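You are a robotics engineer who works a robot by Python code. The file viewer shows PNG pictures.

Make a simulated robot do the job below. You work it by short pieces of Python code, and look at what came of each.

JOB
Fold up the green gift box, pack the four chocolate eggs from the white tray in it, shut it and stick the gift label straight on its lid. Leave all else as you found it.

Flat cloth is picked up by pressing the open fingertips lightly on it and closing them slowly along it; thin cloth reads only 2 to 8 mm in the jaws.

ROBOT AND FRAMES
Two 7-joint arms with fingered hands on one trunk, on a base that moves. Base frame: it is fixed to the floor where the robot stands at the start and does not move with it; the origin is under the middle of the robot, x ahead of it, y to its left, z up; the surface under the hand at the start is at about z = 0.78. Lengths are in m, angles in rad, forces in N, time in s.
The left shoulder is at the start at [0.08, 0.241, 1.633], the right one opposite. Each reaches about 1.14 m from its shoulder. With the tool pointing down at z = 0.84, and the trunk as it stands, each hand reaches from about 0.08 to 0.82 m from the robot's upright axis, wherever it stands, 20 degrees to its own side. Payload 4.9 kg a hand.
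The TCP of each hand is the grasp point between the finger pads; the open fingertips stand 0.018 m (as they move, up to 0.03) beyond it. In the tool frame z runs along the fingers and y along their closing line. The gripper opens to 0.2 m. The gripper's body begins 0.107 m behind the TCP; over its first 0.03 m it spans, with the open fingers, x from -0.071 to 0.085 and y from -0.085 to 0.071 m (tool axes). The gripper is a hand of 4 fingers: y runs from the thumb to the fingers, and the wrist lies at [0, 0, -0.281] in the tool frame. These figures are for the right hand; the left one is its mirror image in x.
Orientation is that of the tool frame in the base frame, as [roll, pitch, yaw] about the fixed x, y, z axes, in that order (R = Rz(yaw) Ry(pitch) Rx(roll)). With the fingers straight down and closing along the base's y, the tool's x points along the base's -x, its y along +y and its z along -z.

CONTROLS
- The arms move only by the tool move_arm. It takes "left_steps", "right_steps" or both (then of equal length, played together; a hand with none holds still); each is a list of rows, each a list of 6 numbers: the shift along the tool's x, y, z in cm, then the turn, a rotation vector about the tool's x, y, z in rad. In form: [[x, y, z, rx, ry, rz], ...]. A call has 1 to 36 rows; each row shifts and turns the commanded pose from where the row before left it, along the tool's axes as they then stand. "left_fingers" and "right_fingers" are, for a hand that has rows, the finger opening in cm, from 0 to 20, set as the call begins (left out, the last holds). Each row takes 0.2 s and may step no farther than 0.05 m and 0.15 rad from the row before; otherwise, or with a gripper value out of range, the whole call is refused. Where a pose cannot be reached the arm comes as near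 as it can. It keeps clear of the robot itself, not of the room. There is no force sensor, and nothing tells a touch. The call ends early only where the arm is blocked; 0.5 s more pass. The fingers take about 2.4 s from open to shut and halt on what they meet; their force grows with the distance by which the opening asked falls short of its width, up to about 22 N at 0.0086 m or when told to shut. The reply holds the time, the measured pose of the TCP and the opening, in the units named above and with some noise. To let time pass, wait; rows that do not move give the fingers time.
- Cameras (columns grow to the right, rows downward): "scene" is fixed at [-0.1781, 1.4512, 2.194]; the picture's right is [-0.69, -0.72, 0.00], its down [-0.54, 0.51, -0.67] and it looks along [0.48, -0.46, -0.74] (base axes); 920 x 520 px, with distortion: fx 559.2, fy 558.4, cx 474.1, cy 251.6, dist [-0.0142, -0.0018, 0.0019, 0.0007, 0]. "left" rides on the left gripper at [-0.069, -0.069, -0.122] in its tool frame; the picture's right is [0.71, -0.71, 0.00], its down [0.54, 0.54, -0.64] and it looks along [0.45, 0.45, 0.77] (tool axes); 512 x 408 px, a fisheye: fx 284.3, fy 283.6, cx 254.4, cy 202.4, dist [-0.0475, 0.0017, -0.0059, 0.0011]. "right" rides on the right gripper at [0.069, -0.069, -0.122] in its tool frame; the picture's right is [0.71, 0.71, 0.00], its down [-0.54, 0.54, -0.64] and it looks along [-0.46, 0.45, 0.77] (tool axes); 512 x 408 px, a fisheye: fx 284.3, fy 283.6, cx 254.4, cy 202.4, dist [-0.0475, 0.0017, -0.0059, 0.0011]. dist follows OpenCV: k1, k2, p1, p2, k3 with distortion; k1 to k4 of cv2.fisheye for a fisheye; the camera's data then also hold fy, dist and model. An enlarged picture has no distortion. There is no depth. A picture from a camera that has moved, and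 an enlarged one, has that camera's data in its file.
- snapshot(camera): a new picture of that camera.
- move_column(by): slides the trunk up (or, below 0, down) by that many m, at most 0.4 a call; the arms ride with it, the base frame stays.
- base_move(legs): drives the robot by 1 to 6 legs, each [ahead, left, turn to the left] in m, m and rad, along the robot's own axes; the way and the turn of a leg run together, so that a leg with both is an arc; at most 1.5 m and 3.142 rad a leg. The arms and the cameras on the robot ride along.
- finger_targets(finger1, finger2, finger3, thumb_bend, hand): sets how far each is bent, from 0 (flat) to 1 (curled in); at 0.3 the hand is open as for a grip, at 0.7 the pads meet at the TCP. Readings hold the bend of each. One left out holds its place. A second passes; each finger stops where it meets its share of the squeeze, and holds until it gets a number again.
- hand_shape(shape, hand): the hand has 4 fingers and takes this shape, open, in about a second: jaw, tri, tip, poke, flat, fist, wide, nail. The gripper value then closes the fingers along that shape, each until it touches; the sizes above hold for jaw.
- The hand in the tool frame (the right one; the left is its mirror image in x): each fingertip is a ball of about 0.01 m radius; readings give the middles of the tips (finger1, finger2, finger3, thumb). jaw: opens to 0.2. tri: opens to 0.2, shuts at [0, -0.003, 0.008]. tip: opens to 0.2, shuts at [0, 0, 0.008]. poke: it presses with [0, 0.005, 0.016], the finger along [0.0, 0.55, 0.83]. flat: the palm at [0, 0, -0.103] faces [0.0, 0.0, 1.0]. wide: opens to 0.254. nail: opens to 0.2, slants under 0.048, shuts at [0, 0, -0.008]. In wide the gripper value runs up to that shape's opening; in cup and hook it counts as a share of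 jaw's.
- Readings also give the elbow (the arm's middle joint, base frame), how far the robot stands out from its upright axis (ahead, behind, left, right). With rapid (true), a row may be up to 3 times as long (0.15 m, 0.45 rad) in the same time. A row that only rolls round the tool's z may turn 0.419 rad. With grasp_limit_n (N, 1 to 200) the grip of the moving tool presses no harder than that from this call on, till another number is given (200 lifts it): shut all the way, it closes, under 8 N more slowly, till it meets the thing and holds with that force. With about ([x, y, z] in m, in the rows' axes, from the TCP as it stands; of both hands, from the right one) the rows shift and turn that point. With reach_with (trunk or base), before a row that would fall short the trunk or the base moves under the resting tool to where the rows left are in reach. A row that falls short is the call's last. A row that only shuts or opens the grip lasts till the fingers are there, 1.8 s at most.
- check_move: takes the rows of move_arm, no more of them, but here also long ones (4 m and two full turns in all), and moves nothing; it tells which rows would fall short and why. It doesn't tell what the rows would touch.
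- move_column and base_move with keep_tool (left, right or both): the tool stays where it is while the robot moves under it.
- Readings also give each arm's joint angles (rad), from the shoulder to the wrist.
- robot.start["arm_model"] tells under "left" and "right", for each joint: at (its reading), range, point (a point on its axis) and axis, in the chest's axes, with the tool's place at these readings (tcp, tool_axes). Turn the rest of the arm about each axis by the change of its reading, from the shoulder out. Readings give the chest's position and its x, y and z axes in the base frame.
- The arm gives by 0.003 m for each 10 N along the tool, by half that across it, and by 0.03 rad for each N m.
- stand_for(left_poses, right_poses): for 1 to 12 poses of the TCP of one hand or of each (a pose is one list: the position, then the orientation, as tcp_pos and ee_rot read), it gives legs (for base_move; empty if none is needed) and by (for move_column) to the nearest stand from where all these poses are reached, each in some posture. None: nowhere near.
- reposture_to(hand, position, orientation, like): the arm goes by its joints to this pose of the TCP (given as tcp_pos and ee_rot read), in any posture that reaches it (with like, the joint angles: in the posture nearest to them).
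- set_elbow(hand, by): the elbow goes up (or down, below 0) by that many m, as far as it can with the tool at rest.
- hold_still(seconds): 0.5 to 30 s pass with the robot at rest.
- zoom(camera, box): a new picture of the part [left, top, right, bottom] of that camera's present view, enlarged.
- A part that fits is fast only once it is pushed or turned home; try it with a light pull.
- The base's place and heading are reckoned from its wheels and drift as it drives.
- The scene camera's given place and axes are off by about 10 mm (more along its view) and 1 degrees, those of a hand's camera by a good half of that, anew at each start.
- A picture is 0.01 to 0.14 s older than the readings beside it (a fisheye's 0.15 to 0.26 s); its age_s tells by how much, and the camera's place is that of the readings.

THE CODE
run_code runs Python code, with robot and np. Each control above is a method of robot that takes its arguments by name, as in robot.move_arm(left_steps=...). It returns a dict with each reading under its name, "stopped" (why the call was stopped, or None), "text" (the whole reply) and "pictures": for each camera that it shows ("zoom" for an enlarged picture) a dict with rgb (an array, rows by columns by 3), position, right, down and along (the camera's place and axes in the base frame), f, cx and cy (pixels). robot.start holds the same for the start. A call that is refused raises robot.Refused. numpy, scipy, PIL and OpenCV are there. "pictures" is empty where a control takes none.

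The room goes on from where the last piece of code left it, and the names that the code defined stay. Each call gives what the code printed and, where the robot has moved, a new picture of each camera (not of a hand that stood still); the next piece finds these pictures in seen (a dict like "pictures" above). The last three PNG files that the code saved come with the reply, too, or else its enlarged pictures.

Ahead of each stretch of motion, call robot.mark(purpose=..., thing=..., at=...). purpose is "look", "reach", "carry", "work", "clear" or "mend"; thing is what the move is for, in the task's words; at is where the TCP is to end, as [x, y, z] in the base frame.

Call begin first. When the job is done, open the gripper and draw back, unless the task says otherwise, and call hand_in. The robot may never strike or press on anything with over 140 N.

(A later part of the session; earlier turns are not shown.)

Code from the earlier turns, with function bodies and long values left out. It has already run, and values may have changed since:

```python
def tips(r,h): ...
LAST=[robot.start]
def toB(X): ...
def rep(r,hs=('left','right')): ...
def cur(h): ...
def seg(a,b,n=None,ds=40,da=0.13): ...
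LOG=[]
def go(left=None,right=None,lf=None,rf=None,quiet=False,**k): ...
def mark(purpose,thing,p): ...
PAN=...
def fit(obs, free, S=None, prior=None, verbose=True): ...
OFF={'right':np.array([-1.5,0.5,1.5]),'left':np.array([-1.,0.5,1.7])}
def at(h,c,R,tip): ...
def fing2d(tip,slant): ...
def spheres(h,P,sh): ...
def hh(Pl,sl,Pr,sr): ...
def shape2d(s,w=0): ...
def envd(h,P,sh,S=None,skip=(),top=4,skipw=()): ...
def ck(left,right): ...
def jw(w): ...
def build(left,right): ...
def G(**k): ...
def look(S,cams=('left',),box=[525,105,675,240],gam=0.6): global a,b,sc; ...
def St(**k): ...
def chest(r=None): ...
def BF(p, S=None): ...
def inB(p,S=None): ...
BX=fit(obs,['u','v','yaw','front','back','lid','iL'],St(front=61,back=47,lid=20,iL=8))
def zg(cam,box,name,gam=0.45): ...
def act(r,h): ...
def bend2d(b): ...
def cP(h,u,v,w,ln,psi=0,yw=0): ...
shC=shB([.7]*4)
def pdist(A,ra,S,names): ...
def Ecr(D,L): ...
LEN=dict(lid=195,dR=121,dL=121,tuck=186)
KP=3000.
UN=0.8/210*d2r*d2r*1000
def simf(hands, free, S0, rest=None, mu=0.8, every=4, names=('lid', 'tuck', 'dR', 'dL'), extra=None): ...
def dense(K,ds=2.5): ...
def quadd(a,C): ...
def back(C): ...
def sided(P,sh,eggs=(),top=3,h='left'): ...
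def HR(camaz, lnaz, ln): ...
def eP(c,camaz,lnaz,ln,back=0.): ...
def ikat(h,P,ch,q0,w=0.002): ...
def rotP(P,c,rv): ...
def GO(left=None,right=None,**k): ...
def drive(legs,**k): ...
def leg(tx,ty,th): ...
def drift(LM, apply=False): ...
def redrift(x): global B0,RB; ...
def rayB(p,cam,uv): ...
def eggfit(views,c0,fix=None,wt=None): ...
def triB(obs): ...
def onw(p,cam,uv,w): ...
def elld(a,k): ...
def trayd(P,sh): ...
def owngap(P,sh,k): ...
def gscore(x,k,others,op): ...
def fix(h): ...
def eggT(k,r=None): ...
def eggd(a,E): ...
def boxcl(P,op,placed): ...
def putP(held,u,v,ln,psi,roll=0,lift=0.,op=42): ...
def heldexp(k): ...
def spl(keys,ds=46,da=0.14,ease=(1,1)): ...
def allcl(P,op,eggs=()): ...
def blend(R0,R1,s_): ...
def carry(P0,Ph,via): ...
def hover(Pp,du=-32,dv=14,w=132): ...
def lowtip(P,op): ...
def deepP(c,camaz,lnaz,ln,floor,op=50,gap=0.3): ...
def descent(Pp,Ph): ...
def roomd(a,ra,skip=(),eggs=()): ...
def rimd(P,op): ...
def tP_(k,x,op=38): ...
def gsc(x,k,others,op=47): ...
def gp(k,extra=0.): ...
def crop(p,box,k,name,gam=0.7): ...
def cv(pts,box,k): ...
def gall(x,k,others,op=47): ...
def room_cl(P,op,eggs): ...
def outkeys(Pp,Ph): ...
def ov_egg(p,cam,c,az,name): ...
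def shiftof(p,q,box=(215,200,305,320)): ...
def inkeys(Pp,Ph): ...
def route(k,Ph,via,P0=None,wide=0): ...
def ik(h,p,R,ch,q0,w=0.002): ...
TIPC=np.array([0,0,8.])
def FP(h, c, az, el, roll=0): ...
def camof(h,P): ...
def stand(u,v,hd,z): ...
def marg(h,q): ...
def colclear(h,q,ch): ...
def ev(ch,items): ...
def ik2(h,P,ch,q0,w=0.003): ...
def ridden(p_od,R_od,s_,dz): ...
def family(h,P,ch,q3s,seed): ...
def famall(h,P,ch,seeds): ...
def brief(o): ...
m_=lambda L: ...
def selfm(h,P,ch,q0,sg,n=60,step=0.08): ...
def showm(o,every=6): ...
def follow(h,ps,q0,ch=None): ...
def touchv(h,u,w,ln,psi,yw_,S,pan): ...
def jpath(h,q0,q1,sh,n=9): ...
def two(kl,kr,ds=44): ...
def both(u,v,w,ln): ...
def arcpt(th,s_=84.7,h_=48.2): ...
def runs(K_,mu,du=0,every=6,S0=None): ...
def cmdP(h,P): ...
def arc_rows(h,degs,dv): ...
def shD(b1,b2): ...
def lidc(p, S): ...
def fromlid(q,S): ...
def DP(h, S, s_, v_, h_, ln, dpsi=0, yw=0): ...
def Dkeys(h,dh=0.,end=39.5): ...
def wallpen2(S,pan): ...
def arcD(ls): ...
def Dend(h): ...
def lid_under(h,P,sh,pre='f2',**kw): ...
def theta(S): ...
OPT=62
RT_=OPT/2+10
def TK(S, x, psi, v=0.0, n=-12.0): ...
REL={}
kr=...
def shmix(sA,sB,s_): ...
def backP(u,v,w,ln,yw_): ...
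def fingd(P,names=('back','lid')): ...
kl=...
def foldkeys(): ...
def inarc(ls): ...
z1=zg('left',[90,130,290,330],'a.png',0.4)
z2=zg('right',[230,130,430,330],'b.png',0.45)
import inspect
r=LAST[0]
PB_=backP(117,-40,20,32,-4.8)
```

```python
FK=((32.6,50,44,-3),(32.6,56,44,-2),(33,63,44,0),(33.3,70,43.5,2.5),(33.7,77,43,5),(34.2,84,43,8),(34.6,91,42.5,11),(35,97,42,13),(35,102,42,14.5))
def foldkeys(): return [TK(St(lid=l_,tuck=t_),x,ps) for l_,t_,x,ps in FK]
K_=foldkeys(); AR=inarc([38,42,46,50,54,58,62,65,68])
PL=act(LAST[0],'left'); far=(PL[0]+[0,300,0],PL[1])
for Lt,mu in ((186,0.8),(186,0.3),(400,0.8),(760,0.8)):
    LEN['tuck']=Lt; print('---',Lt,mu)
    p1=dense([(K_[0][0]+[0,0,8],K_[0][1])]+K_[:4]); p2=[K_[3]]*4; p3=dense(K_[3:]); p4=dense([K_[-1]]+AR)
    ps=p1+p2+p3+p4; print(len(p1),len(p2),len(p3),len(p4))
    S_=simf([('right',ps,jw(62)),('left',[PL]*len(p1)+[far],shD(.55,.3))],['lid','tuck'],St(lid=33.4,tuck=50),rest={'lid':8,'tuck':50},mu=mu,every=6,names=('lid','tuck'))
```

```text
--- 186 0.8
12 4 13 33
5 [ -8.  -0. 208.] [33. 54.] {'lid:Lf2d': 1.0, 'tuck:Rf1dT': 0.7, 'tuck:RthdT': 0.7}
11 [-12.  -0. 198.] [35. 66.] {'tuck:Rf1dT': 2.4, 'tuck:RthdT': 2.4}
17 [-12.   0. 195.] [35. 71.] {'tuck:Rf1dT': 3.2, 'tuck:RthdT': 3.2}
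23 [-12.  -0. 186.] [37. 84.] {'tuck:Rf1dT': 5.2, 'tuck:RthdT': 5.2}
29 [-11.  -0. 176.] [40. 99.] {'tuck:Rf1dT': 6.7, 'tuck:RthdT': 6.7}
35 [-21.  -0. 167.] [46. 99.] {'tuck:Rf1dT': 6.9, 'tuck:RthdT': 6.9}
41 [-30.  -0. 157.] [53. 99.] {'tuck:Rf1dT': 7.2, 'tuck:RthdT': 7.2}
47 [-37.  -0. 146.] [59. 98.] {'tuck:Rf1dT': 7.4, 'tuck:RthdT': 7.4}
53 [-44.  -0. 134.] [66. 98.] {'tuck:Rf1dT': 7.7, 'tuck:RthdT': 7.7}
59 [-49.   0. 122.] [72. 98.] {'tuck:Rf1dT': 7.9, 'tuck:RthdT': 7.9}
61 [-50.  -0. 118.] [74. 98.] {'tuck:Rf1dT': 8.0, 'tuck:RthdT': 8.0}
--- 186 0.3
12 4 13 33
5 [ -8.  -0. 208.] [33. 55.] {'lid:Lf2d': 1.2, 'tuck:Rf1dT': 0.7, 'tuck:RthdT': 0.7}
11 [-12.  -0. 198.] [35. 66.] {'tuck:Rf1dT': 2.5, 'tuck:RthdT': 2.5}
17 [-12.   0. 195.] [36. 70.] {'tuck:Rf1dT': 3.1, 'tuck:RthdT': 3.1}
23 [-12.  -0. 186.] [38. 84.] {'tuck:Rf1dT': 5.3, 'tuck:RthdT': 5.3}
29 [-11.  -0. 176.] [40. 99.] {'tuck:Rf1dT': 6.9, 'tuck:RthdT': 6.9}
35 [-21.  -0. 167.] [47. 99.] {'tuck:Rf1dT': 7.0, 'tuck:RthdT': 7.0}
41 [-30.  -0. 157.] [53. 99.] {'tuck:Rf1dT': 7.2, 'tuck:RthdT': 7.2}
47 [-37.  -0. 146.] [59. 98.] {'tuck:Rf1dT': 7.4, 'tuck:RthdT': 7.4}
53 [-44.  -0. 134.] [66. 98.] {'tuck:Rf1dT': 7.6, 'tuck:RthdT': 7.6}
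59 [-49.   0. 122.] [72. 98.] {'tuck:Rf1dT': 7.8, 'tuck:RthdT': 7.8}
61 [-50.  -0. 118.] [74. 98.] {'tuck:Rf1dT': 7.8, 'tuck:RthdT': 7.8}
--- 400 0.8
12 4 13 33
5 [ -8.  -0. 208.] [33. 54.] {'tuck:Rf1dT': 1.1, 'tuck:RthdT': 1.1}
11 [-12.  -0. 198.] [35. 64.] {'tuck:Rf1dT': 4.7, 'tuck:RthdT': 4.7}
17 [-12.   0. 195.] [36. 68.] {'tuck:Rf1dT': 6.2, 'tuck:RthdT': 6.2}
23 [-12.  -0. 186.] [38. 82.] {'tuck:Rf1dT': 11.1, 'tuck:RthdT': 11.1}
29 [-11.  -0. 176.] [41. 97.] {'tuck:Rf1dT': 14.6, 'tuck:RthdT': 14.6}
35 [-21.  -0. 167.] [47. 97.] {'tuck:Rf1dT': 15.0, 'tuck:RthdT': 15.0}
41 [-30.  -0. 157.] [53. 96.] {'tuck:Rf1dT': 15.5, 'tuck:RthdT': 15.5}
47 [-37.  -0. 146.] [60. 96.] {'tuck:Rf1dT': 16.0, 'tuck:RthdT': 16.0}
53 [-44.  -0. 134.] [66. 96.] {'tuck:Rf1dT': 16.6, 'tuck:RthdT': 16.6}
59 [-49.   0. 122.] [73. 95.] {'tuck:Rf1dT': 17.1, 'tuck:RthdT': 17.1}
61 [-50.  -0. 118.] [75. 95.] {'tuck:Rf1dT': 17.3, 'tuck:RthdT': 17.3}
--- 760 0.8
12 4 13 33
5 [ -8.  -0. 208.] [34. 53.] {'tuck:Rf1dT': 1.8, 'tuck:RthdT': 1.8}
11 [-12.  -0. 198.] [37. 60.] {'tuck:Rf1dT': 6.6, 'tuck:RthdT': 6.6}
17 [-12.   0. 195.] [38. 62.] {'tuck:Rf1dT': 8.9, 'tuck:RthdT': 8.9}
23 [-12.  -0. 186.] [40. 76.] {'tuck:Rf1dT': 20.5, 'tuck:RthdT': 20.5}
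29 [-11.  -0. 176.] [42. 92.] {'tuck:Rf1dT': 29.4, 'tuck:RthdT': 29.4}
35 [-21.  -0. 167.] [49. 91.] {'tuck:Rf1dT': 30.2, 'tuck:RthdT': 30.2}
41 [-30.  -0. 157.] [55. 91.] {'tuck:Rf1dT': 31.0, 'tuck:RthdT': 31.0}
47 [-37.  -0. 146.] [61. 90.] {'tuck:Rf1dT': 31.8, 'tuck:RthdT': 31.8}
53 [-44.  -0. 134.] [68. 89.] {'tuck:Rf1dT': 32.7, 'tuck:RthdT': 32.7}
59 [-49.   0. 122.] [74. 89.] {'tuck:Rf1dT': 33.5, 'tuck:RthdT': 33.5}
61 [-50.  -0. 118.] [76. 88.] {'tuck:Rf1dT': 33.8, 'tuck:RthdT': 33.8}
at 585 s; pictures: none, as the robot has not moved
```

```python
LEN['tuck']=186
R0=cur('right')[1]; p0=inB(cur('right')[0]); print(p0)
rel=[(BF(p0+d_),R0) for d_ in ([3,-7,1],[4,-26,2],[1,-50,4])]
K_=foldkeys()
kr=[rel[-1],cP('right',-38,-198,170,33,0),cP('right',-32,-140,228,17,-1),cP('right',-12,-45,238,3,-3),(K_[0][0]+[0,0,13],K_[0][1]),K_[0]]
rr=spl(kr,ds=44,ease=(1,1))+[K_[1],K_[2],K_[3]]
shA=shD(.55,.31)
for P in rel: print(inB(P[0]).round(0),envd('right',P,shA,top=2))
for i,P in enumerate(rr):
    s_=min(1,(i+1)*0.2/1.7); print(i,inB(P[0]).round(0),envd('right',P,shmix(shA,jw(62),s_),top=2),hh(PL,shD(.55,.3),P,jw(62)))
print(ck(None,rel+rr))
for q,e,el in follow('right',rel+rr,LAST[0]['right_joint angles'])[::3]: print(q.round(2),round(e,1),el.round(0))
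```

```text
[ -25.38614426 -142.05712012  112.34223498]
[ -22. -149.  113.] [(-1.4, 'f2d', 'lid'), (-0.0, 'f2d', 'tuck')]
[ -21. -168.  114.] [(3.0, 'f2dT', 'lid'), (4.0, 'f2dT', 'dR')]
[ -24. -192.  116.] [(19.3, 'f2dT', 'dR'), (20.1, 'f2dT', 'lid')]
0 [ -27. -195.  123.] [(24.8, 'f2dT', 'dR'), (25.9, 'f2dT', 'lid')] (232.0, 'f2dT', 'f2m')
1 [ -30. -198.  134.] [(31.8, 'f2dT', 'dR'), (33.0, 'f2dT', 'lid')] (234.6, 'f2dT', 'f2d')
2 [ -34. -201.  150.] [(38.6, 'f2dT', 'dR'), (39.9, 'f2dT', 'lid')] (236.8, 'f2dT', 'f2d')
3 [ -37. -202.  165.] [(43.9, 'f2dT', 'dR'), (45.1, 'f2dT', 'lid')] (237.6, 'f2dT', 'f2d')
4 [ -38. -202.  180.] [(48.6, 'f2dT', 'dR'), (49.2, 'f2dT', 'lid')] (237.3, 'f2dT', 'f2d')
5 [ -36. -181.  212.] [(40.0, 'f2dT', 'lid'), (43.1, 'f2dT', 'dR')] (217.8, 'f2dT', 'f2d')
6 [ -33. -147.  234.] [(30.2, 'f1dT', 'tuck'), (34.3, 'f2dT', 'lid')] (187.2, 'f2dT', 'f2d')
7 [ -25. -109.  242.] [(23.3, 'f1dT', 'tuck'), (34.3, 'f2dT', 'lid')] (150.1, 'f2dT', 'f2d')
8 [-16. -69. 245.] [(20.3, 'thdT', 'tuck'), (28.3, 'f3dT', 'lid')] (112.8, 'f2dT', 'f2d')
9 [ -9. -28. 245.] [(22.6, 'thdT', 'tuck'), (30.9, 'f3dT', 'lid')] (76.2, 'f2d', 'f2d')
10 [ -6.  -2. 236.] [(15.4, 'thdT', 'tuck'), (24.7, 'f3dT', 'lid')] (48.6, 'f2d', 'f2d')
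11 [ -6.   0. 220.] [(-0.0, 'f1dT', 'tuck'), (11.7, 'f3dT', 'lid')] (38.1, 'f2dT', 'f2d')
12 [ -8.  -0. 216.] [(-4.7, 'f1dT', 'tuck'), (8.1, 'f3dT', 'lid')] (36.3, 'f2dT', 'f2d')
13 [-11.  -0. 211.] [(-10.5, 'f1dT', 'tuck'), (3.6, 'f2dT', 'lid')] (34.5, 'f2dT', 'f2d')
14 [-12.  -0. 206.] [(-12.0, 'f1d', 'tuck'), (0.9, 'f2dT', 'lid')] (32.7, 'f2dT', 'f2d')
every row is in reach
[ 1.09 -0.21 -0.67  1.77  0.64 -1.54 -1.49] 0.0 [-578.  -34.  340.]
[ 1.11 -0.14 -0.66  1.75  0.67 -1.62 -1.45] 0.0 [-570.  -69.  336.]
[ 1.01  0.06 -0.75  1.76  0.66 -1.88 -1.02] 0.0 [-545. -149.  340.]
[ 1.09  0.26 -1.23  1.95  0.62 -1.98 -0.52] 0.0 [-523. -220.  356.]
[ 0.62  0.51 -1.29  1.87  0.6  -1.98 -0.03] 0.0 [-413. -251.  400.]
[ 0.55  0.5  -1.32  1.8   0.55 -1.92  0.01] 0.0 [-405. -237.  398.]
at 585 s; pictures: scene
```

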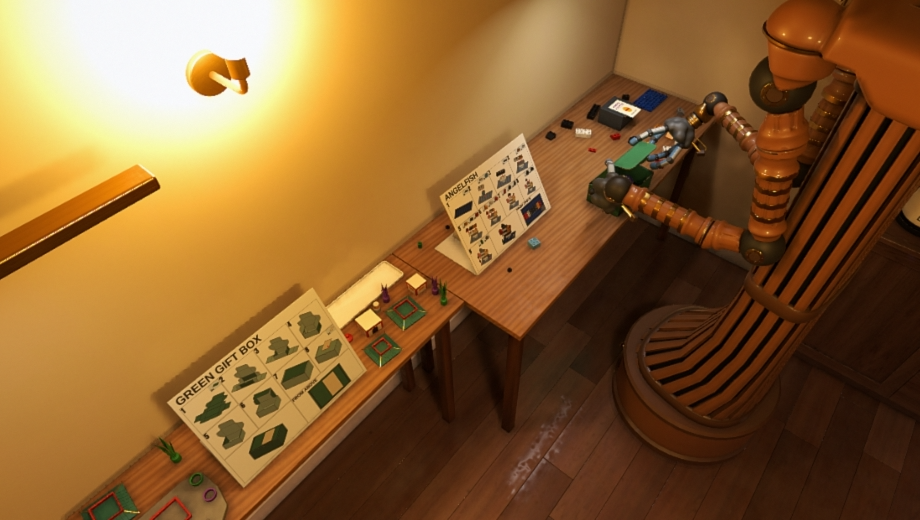

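```python
mark('clear','green gift box (right side flap)',rel[-1][0])
r=GO(right=rel)
look(BX,cams=('left','right'),box=[545,85,675,225])
```

```text
t 586.3 stopped None base [0.0841, 0.0052, -0.029] chest z 1.5622
  right tcpB [-126.2 -195.6  117.4] err [-1.  -1.4  1.1] [2. 2. 2.] w 0.033 fingers [0.55, 0.31, 0.68, 0.7]
    tipsB [[-156.1, -159.0, 111.0], [-70.1, -137.4, 187.5], [-112.7, -198.2, 112.7], [-127.2, -197.2, 107.7]] q [1.096, -0.164, -0.63, 1.758, 0.686, -1.588, -1.515]
at 587 s; pictures: scene, right, o1.png, o3.png, o2.png
```

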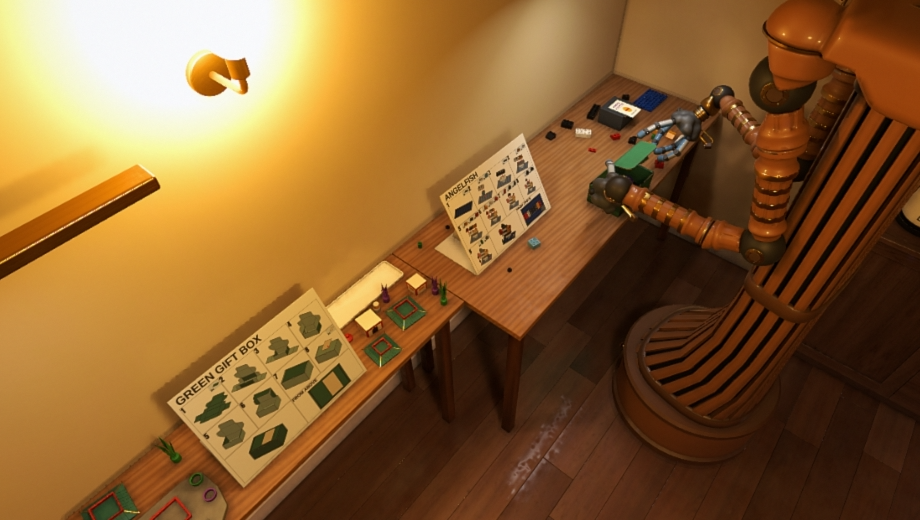

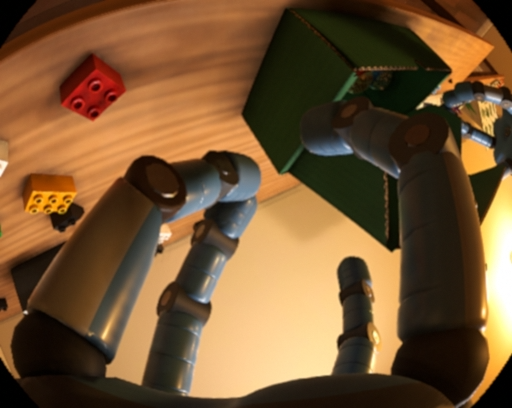

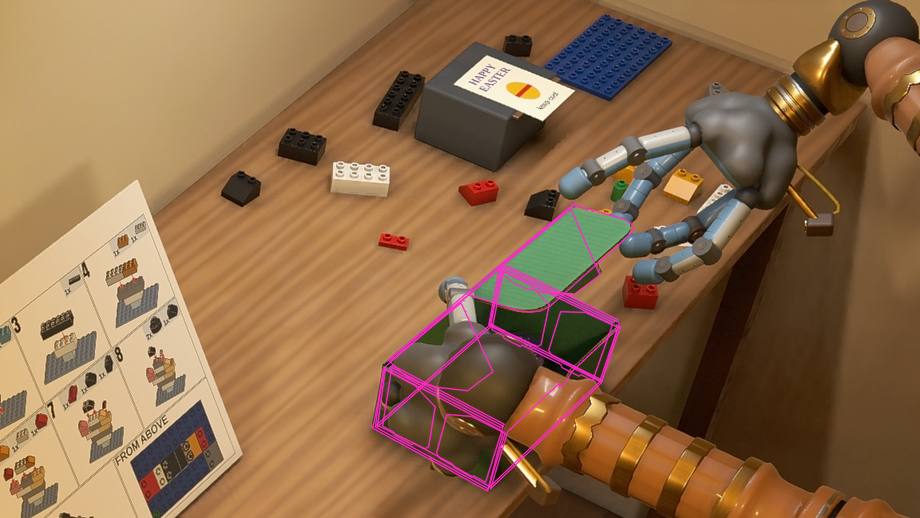

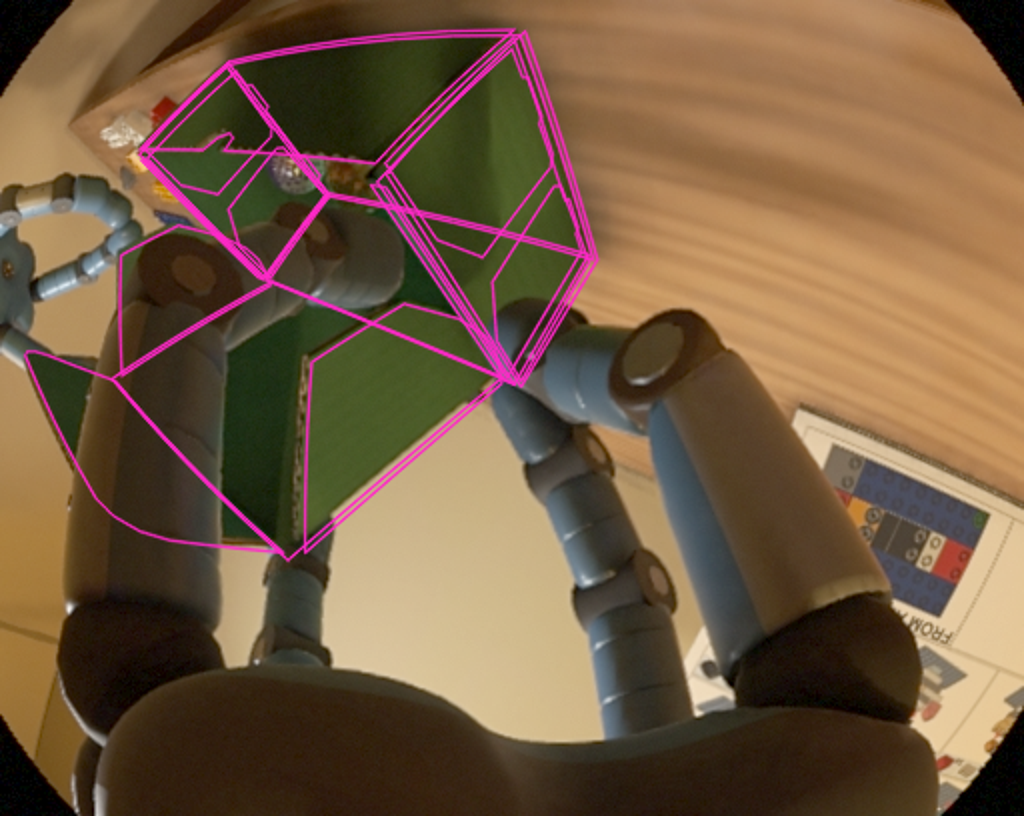

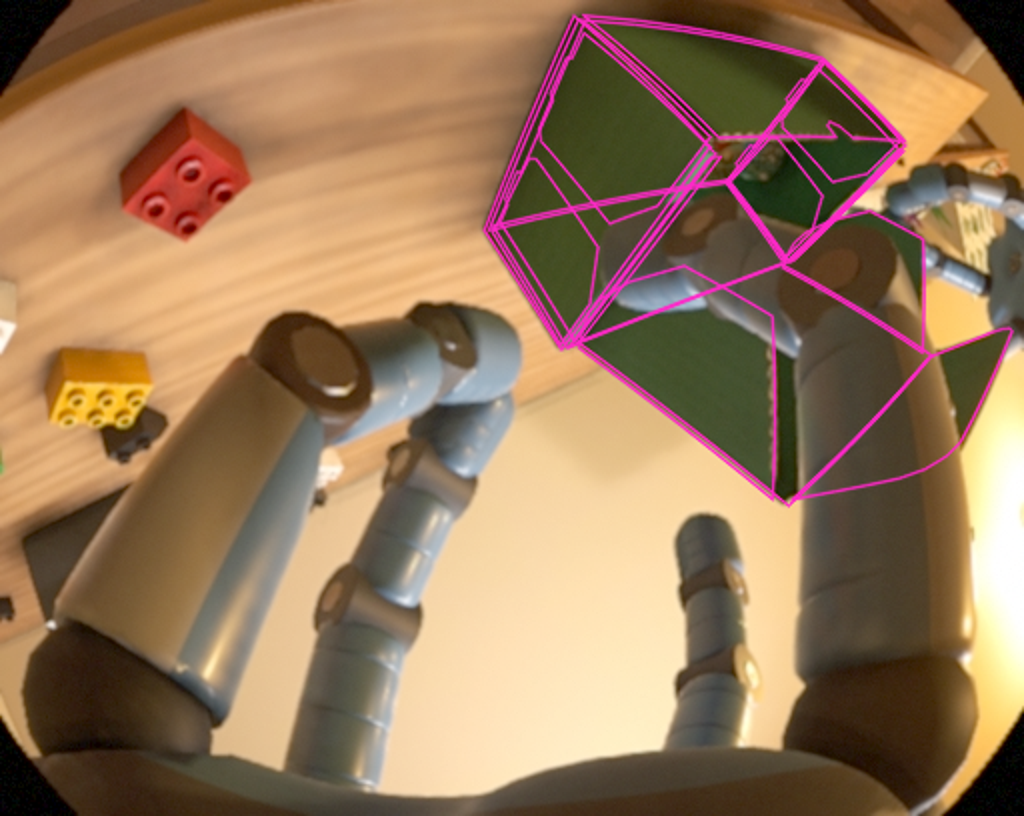

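```python
mark('reach','green gift box (tuck flap of the lid)',K_[3][0])
r=GO(right=rr,rf=6.2)
look(St(lid=35,tuck=66),cams=('left','right'),box=[545,85,675,225])
```

```text
t 590.2 stopped None base [0.0842, 0.0053, -0.029] chest z 1.5625
  right tcpB [-85.   -3.3 213.2] err [2.3 2.3 7. ] [ -1. -24.  -0.] w 0.0625 wide [0.58, 0.62, 0.57, 0.57]
    tipsB [[-104.4, 31.0, 204.5], [-57.8, 16.2, 210.1], [-58.7, -35.4, 207.2], [-117.0, -27.5, 202.8]] q [0.602, 0.391, -1.332, 1.89, 0.361, -1.904, -0.058]
at 590 s; pictures: scene, right, o1.png, o3.png, o2.png
```

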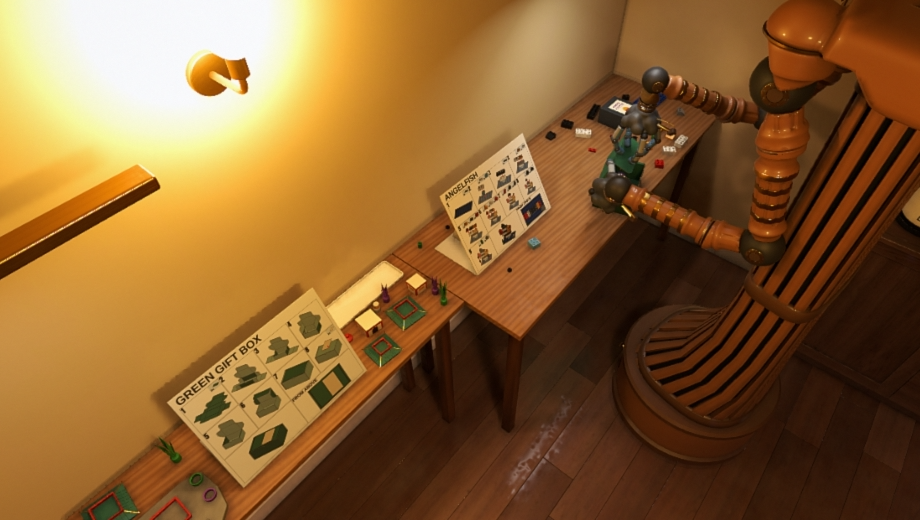

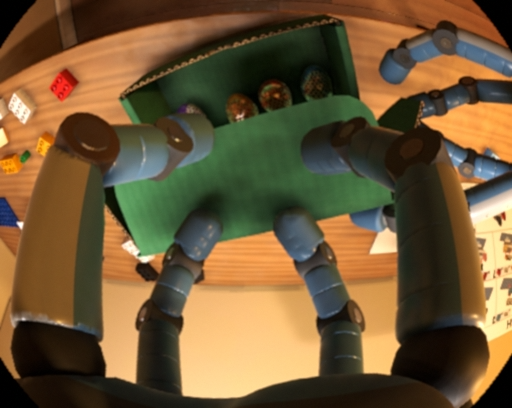

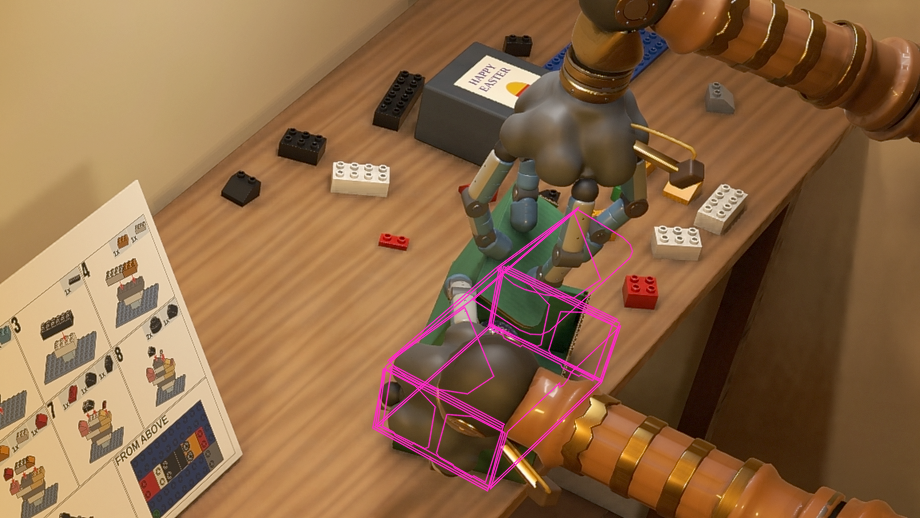

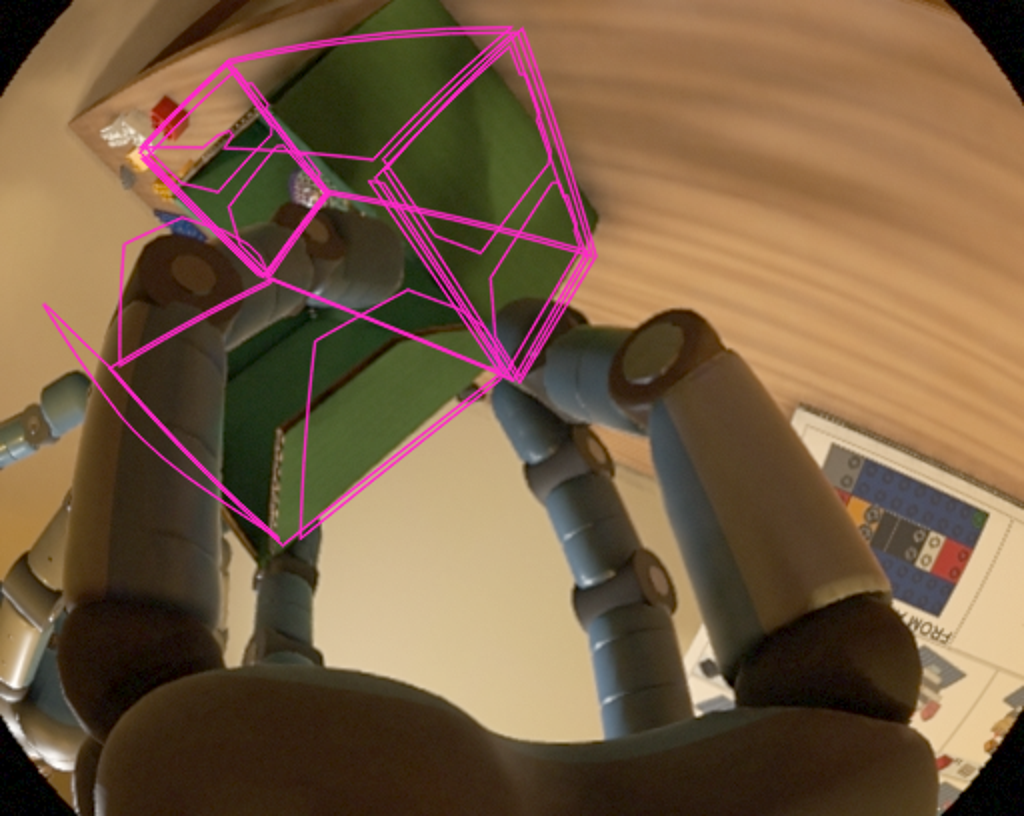

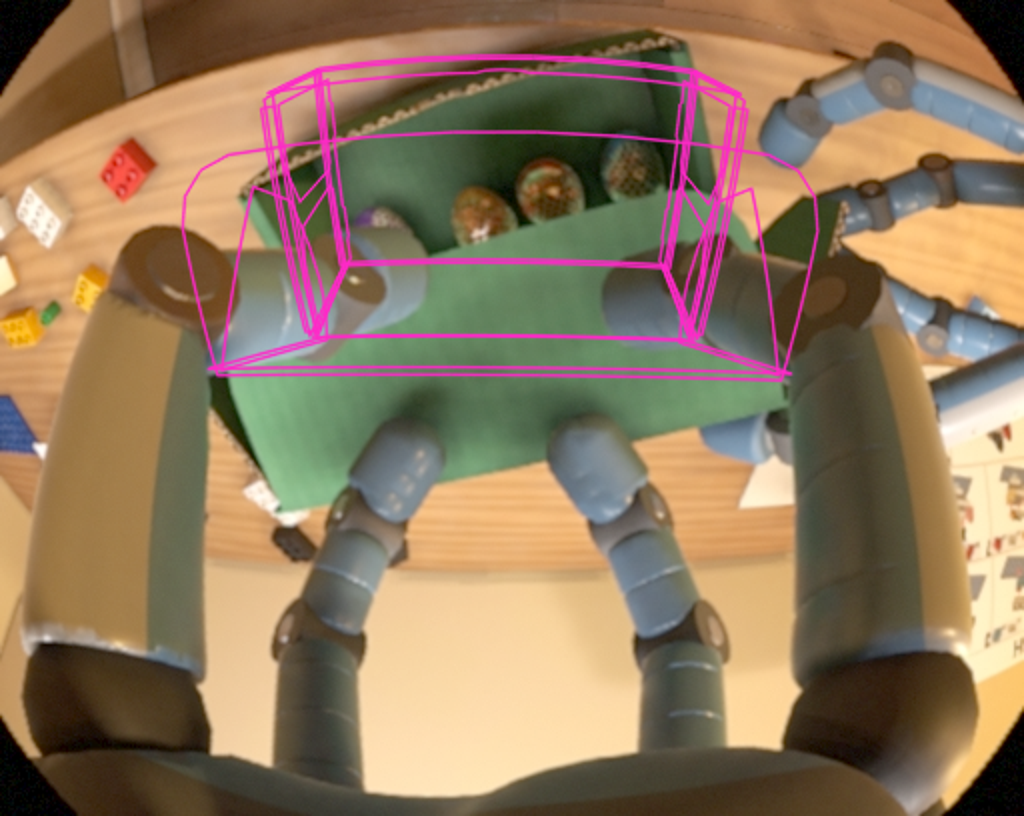

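```python
z1=zg('right',[90,0,430,270],'z1.png',0.6); z2=zg('left',[60,0,340,290],'z2.png',0.5); z3=zg('scene',[580,110,655,225],'z3.png',0.7)
print(r['text'][:1500])
```

```text
t: 590.2
left_tcp_pos: [0.599, 0.1276, 0.8914]
left_ee_rot: [2.357, 0.003, 0.704]
left_grip_width: 0.0337
left_shape: fingers
left_bend: [0.55, 0.3, 0.68, 0.7]
left_fingertips: [[-0.047, 0.0004, 0.0093], [-0.0041, 0.1092, 0.0079], [0.0128, 0.001, 0.0094], [-0.0003, -0.0116, 0.0083]]
left_joint angles: [0.248, -0.354, -0.075, 1.934, 0.675, -1.196, -1.148]
left_elbow: [0.0599, 0.2197, 1.1275]
right_tcp_pos: [0.6243, -0.0213, 0.9922]
right_ee_rot: [3.092, 0.046, 2.452]
right_grip_width: 0.0625
right_shape: wide
right_bend: [0.58, 0.62, 0.57, 0.57]
right_fingertips: [[0.0394, 0.0049, 0.0071], [-0.0008, 0.0333, 0.0048], [-0.0412, 0.0011, 0.008], [0.0006, -0.0406, 0.0084]]
right_joint angles: [0.602, 0.391, -1.332, 1.89, 0.361, -1.904, -0.058]
right_elbow: [0.3257, -0.3112, 1.1497]
right joints allow a turn about the tool's z of: [3.316, -3.84]
trunk travel left (down, up): [-0.58, 0.26]
robot x, y, heading: [0.0842, 0.0053, -0.029]
stands out: [0.615, 0.3, 0.347, 0.388]
chest position: [0.0863, 0.0087, 1.5625]
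chest axes: [[0.9995, -0.0306, -0.0011], [0.0306, 0.9995, -0.0004], [0.0011, 0.0003, 1.0]]
at 590 s; pictures: z1.png, z2.png, z3.png
```

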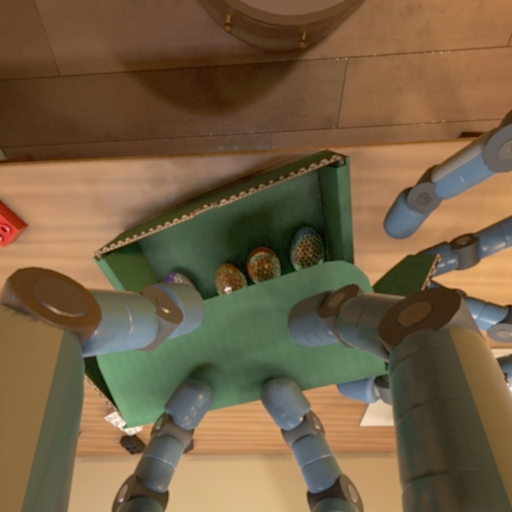

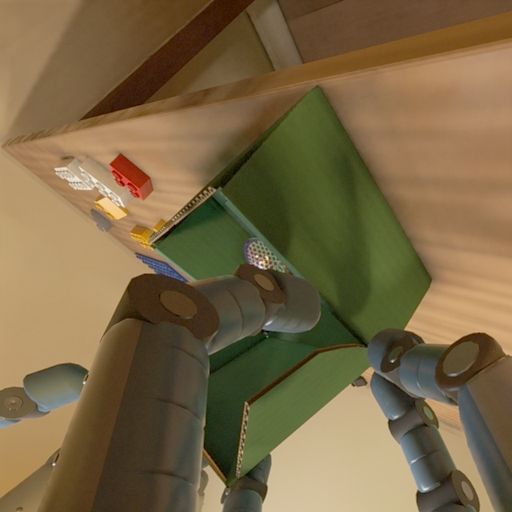

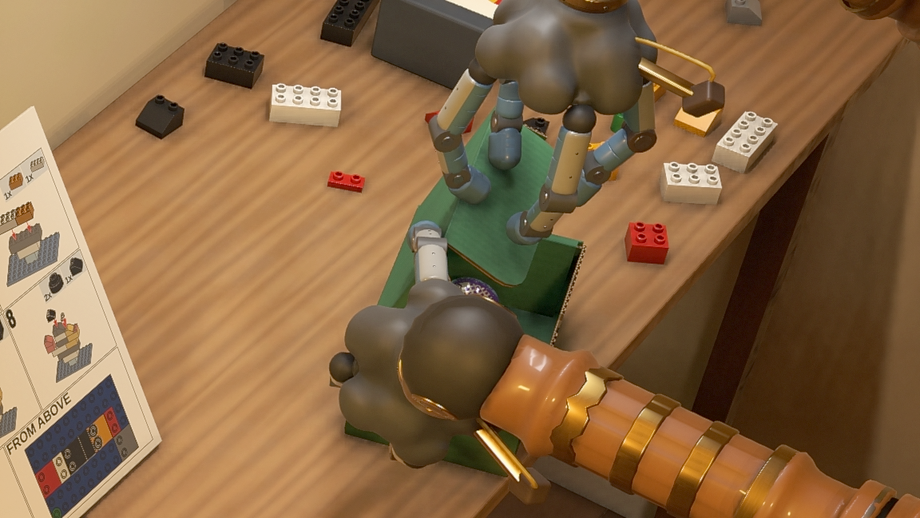

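```python
obs=[('right',z1,(346,157),'front',(-143.5,105,0)),('right',z1,(96,256),'front',(-143.5,-105,0)),('right',z1,(127,426),'tuck',(276,-93,0)),('right',z1,(438,257),'dL',(243,166.5,0)),
('left',z2,(318,86),'base',(-67.5,109,0)),('left',z2,(431,280),'base',(67.5,109,0)),('left',z2,(215,189),'front',(-143.5,105,0)),('left',z2,(150,243),'front',(-143.5,-105,0)),('left',z2,(247,403),'dL',(243,166.5,0)),('left',z2,(238,477),'dL',(269,97.5,0)),('left',z2,(320,349),'dL',(202,166.5,0)),
('scene',z3,(583,243),'front',(-143.5,-105,0)),('scene',z3,(346,432),'base',(67.5,109,0)),('right',z1,(340,262),'tuck',(348,73,0))]
S1=fit(obs,['u','v','yaw','lid','dL','tuck'],St(yaw=10,lid=15,dL=70,tuck=70,dR=70))
S2=fit(obs,['u','v','yaw','lid','dL','tuck','pitch','back'],S1)
look(S1,cams=('left','right'),box=[545,85,675,225])
```

```text
{'u': -67.7, 'v': -13.7, 'yaw': 11.7, 'lid': 23.4, 'dL': 51.6, 'tuck': 74.8} res [5.  1.3 1.9 3.2 0.9 2.1 2.6 1.6 1.8 1.2 0.7 2.6 0.9 1.6]
{'u': -68.8, 'v': -13.8, 'yaw': 11.3, 'lid': 21.2, 'dL': 51.6, 'tuck': 76.7, 'pitch': 1.2, 'back': 89.1} res [3.7 1.3 1.6 3.1 0.7 2.4 3.  1.3 1.6 1.4 0.4 2.1 1.3 1.5]
at 590 s; pictures: o1.png, o3.png, o2.png
```

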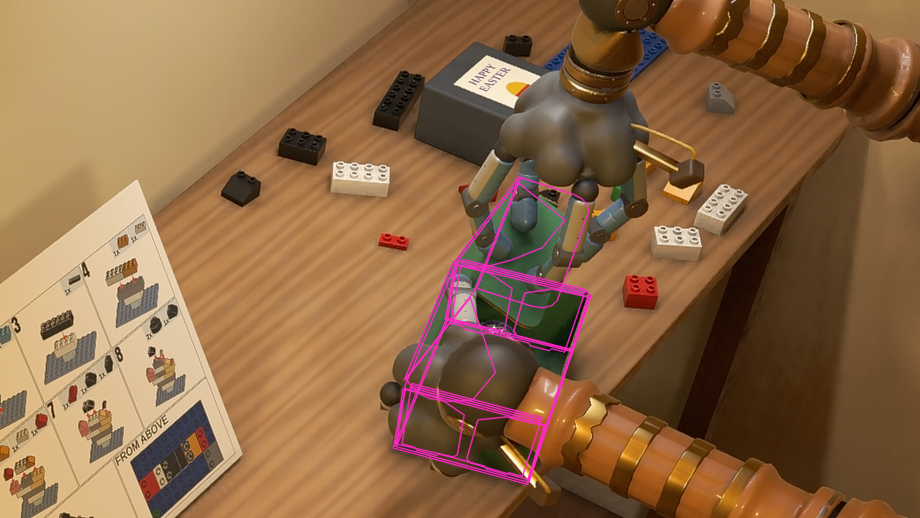

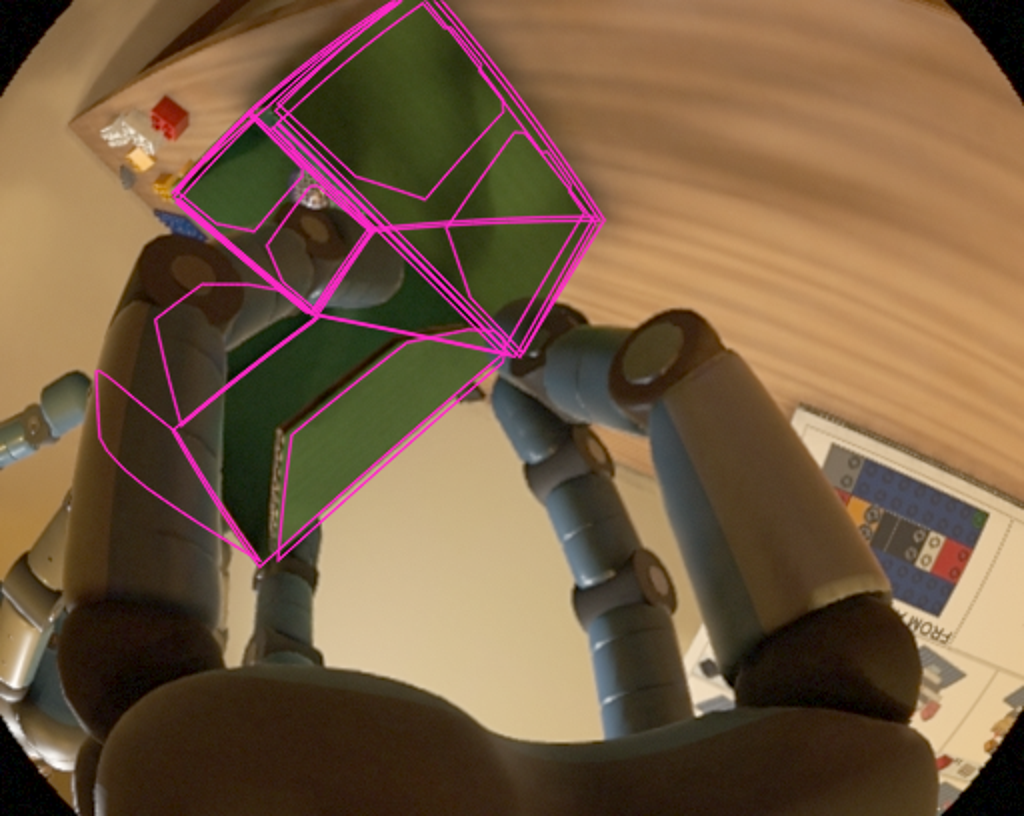

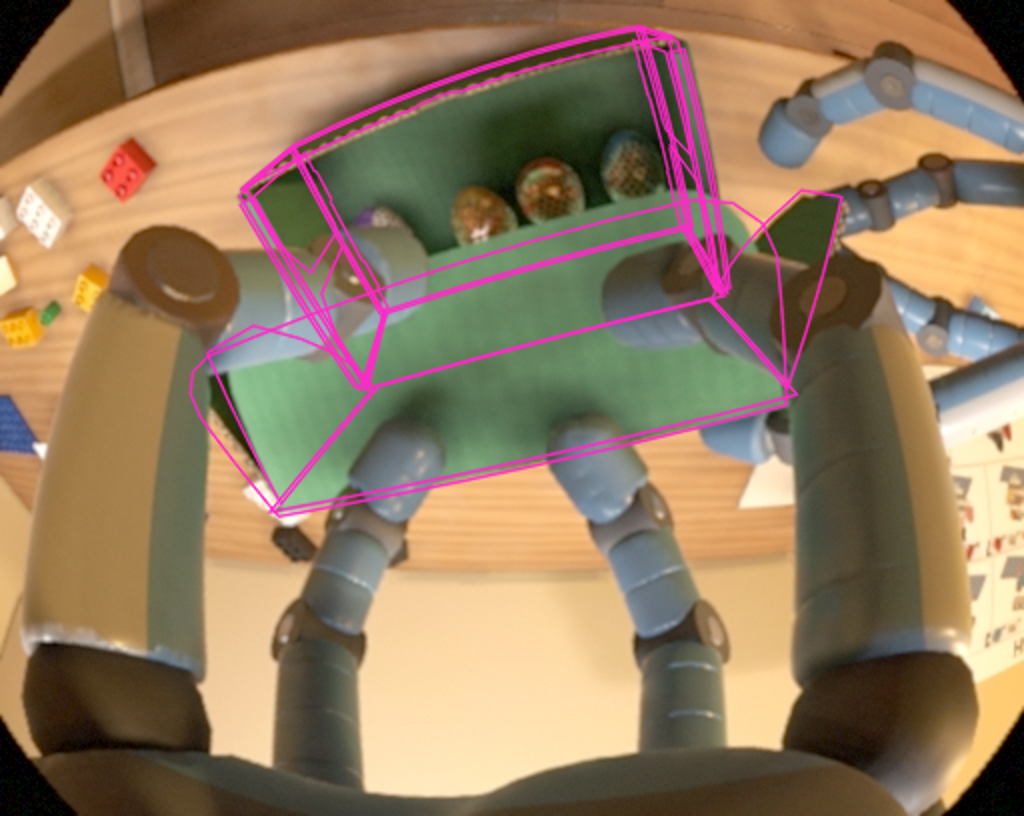

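```python
BXold=dict(BX)
z4=zg('right',[80,150,180,290],'z1.png',0.5)
for i in range(len(LOG)-14,len(LOG)):
    r_=LOG[i]; print(i,r_.get('t'))
    for h in ('left','right'):
        P=act(r_,h); T=toB(tips(r_,h))*1000; print('   ',h[0],P[0].round(0),'z',P[1][:,2].round(2),r_[h+'_shape'],r_[h+'_bend'],'f2',T[1].round(0),'th',T[3].round(0),'f3',T[2].round(0))
for n in ('U','V','Hd','Vd','Sd','LN','DPS'):
    v_=globals().get(n); print(n,(len(v_['left']) if isinstance(v_,dict) and 'left' in v_ else v_))
print(jw(200)[0],jw(62)[0],jw(0)[0])
```

```text
213 557.5
    l [ -4. 202. 166.] z [ 0.14 -0.4  -0.91] wide [0.69, 0.69, 0.69, 0.7] f2 [  3. 192. 161.] th [ -8. 204. 155.] f3 [  5. 205. 156.]
    r [ -23. -222.  174.] z [ 0.09  0.76 -0.64] wide [0.69, 0.7, 0.69, 0.7] f2 [ -16. -212.  173.] th [ -29. -218.  164.] f3 [ -15. -220.  162.]
214 559.7
    l [ 12. 163. 167.] z [-0.12 -0.81 -0.58] wide [0.69, 0.69, 0.69, 0.7] f2 [ 18. 151. 167.] th [  6. 160. 158.] f3 [ 19. 159. 155.]
    r [ -40. -186.  171.] z [ 0.12  0.81 -0.57] wide [0.69, 0.7, 0.69, 0.7] f2 [ -33. -176.  171.] th [ -45. -181.  162.] f3 [ -32. -183.  159.]
215 561.9
    l [-17. 103. 171.] z [-0.12 -0.81 -0.58] wide [0.69, 0.7, 0.69, 0.7] f2 [-11.  91. 171.] th [-24. 100. 161.] f3 [-10.  99. 159.]
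    r [ -52. -119.  168.] z [ 0.13  0.81 -0.57] wide [0.69, 0.7, 0.69, 0.7] f2 [ -45. -109.  168.] th [ -57. -114.  157.] f3 [ -44. -116.  156.]
216 564.2
    l [-65. 110. 111.] z [-0.12 -0.81 -0.58] wide [0.69, 0.69, 0.69, 0.7] f2 [-59.  98. 111.] th [-71. 107. 102.] f3 [-58. 106. 100.]
    r [ -98. -116.  111.] z [ 0.12  0.81 -0.57] wide [0.69, 0.7, 0.69, 0.7] f2 [ -91. -106.  110.] th [-102. -111.  101.] f3 [ -89. -113.   99.]
217 571.7
    l [ 15. 169. 166.] z [-0.27 -0.54 -0.8 ] wide [0.69, 0.69, 0.69, 0.7] f2 [ 20. 157. 161.] th [  7. 169. 157.] f3 [ 20. 169. 152.]
    r [ -40. -194.  168.] z [-0.09  0.59 -0.8 ] wide [0.69, 0.7, 0.69, 0.7] f2 [ -34. -184.  163.] th [ -47. -193.  159.] f3 [ -35. -195.  154.]
218 572.9
    l [ 15. 169. 166.] z [-0.26 -0.54 -0.8 ] fingers [0.63, 0.57, 0.69, 0.7] f2 [ 36. 134. 162.] th [  6. 172. 156.] f3 [ 22. 169. 152.]
    r [ -40. -194.  168.] z [-0.09  0.6  -0.8 ] wide [0.69, 0.7, 0.69, 0.7] f2 [ -33. -185.  163.] th [ -47. -193.  159.] f3 [ -35. -195.  154.]
219 574.2
    l [ 15. 169. 166.] z [-0.26 -0.54 -0.8 ] fingers [0.55, 0.43, 0.69, 0.7] f2 [ 60. 110. 170.] th [  6. 172. 156.] f3 [ 22. 169. 152.]
    r [ -40. -194.  168.] z [-0.09  0.6  -0.8 ] fingers [0.62, 0.58, 0.68, 0.7] f2 [ -12. -169.  163.] th [ -49. -193.  158.] f3 [ -33. -195.  153.]
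220 575.7
    l [ 15. 169. 166.] z [-0.26 -0.54 -0.8 ] fingers [0.55, 0.31, 0.69, 0.7] f2 [ 86.  90. 186.] th [  7. 172. 160.] f3 [ 21. 169. 153.]
    r [ -40. -194.  168.] z [-0.09  0.6  -0.8 ] fingers [0.55, 0.42, 0.68, 0.71] f2 [  25. -148.  173.] th [ -50. -193.  159.] f3 [ -34. -195.  154.]
221 578.0
    l [-11.  92. 166.] z [-0.26 -0.54 -0.8 ] fingers [0.55, 0.31, 0.69, 0.7] f2 [ 60.  14. 186.] th [-19.  95. 159.] f3 [ -5.  92. 152.]
    r [ -44. -109.  168.] z [-0.09  0.59 -0.8 ] fingers [0.55, 0.31, 0.68, 0.7] f2 [ 48. -56. 188.] th [ -51. -110.  161.] f3 [ -37. -111.  155.]
222 580.0
    l [-46.  98. 133.] z [ 0.11 -0.6  -0.8 ] fingers [0.55, 0.31, 0.68, 0.7] f2 [  8.  21. 188.] th [-50. 100. 120.] f3 [-33.  98. 123.]
    r [ -79. -107.  135.] z [ 0.29  0.53 -0.79] fingers [0.55, 0.31, 0.68, 0.7] f2 [ -6. -52. 189.] th [ -83. -108.  126.] f3 [ -67. -109.  127.]
223 583.6
    l [-88. 127. 108.] z [ 0.32 -0.63 -0.71] fingers [0.55, 0.31, 0.68, 0.7] f2 [-53.  55. 178.] th [-88. 128.  95.] f3 [-73. 126. 102.]
    r [-125. -122.  107.] z [ 0.49  0.51 -0.71] fingers [0.55, 0.3, 0.68, 0.7] f2 [-67. -63. 179.] th [-126. -123.   98.] f3 [-111. -124.  102.]
224 585.0
    l [-77. 147. 113.] z [ 0.32 -0.63 -0.71] fingers [0.55, 0.3, 0.68, 0.7] f2 [-39.  73. 184.] th [-78. 148. 101.] f3 [-62. 147. 107.]
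    r [-118. -144.  113.] z [ 0.49  0.51 -0.71] fingers [0.55, 0.31, 0.68, 0.7] f2 [-62. -86. 183.] th [-119. -146.  103.] f3 [-104. -147.  108.]
225 586.3
    l [-76. 147. 113.] z [ 0.32 -0.63 -0.71] fingers [0.55, 0.31, 0.68, 0.7] f2 [-39.  74. 182.] th [-78. 149.  99.] f3 [-62. 146. 107.]
    r [-126. -196.  117.] z [ 0.49  0.51 -0.71] fingers [0.55, 0.31, 0.68, 0.7] f2 [ -70. -137.  188.] th [-127. -197.  108.] f3 [-113. -198.  113.]
226 590.2
    l [-75. 147. 112.] z [ 0.32 -0.63 -0.71] fingers [0.55, 0.3, 0.68, 0.7] f2 [-41.  72. 184.] th [-77. 149.  98.] f3 [-61. 147. 106.]
    r [-85.  -3. 213.] z [ 0.07 -0.01 -1.  ] wide [0.58, 0.62, 0.57, 0.57] f2 [-58.  16. 210.] th [-117.  -27.  203.] f3 [-59. -35. 207.]
U [ 0.99023111 -0.13943582 -0.        ]
V [0.13943582 0.99023111 0.        ]
Hd [-0.79784915  0.11234625 -0.59229642]
Vd [0.13943582 0.99023111 0.        ]
Sd [-0.58651034  0.08258734  0.80572014]
LN 35
DPS -4
[array([  58., -112.]), array([ 95.47995697, -58.89394737]), array([107.90730579, -21.92692151]), array([110.,   8.])] [array([  58., -112.]), array([ 77.35546874, -49.9486839 ]), array([ 60.54971686, -14.7554075 ]), array([41.,  8.])] [array([  58., -112.]), array([ 47.99251486, -47.77500299]), array([ 32.29434476, -12.07391819]), array([10.,  8.])]
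at 590 s; pictures: z1.png
```

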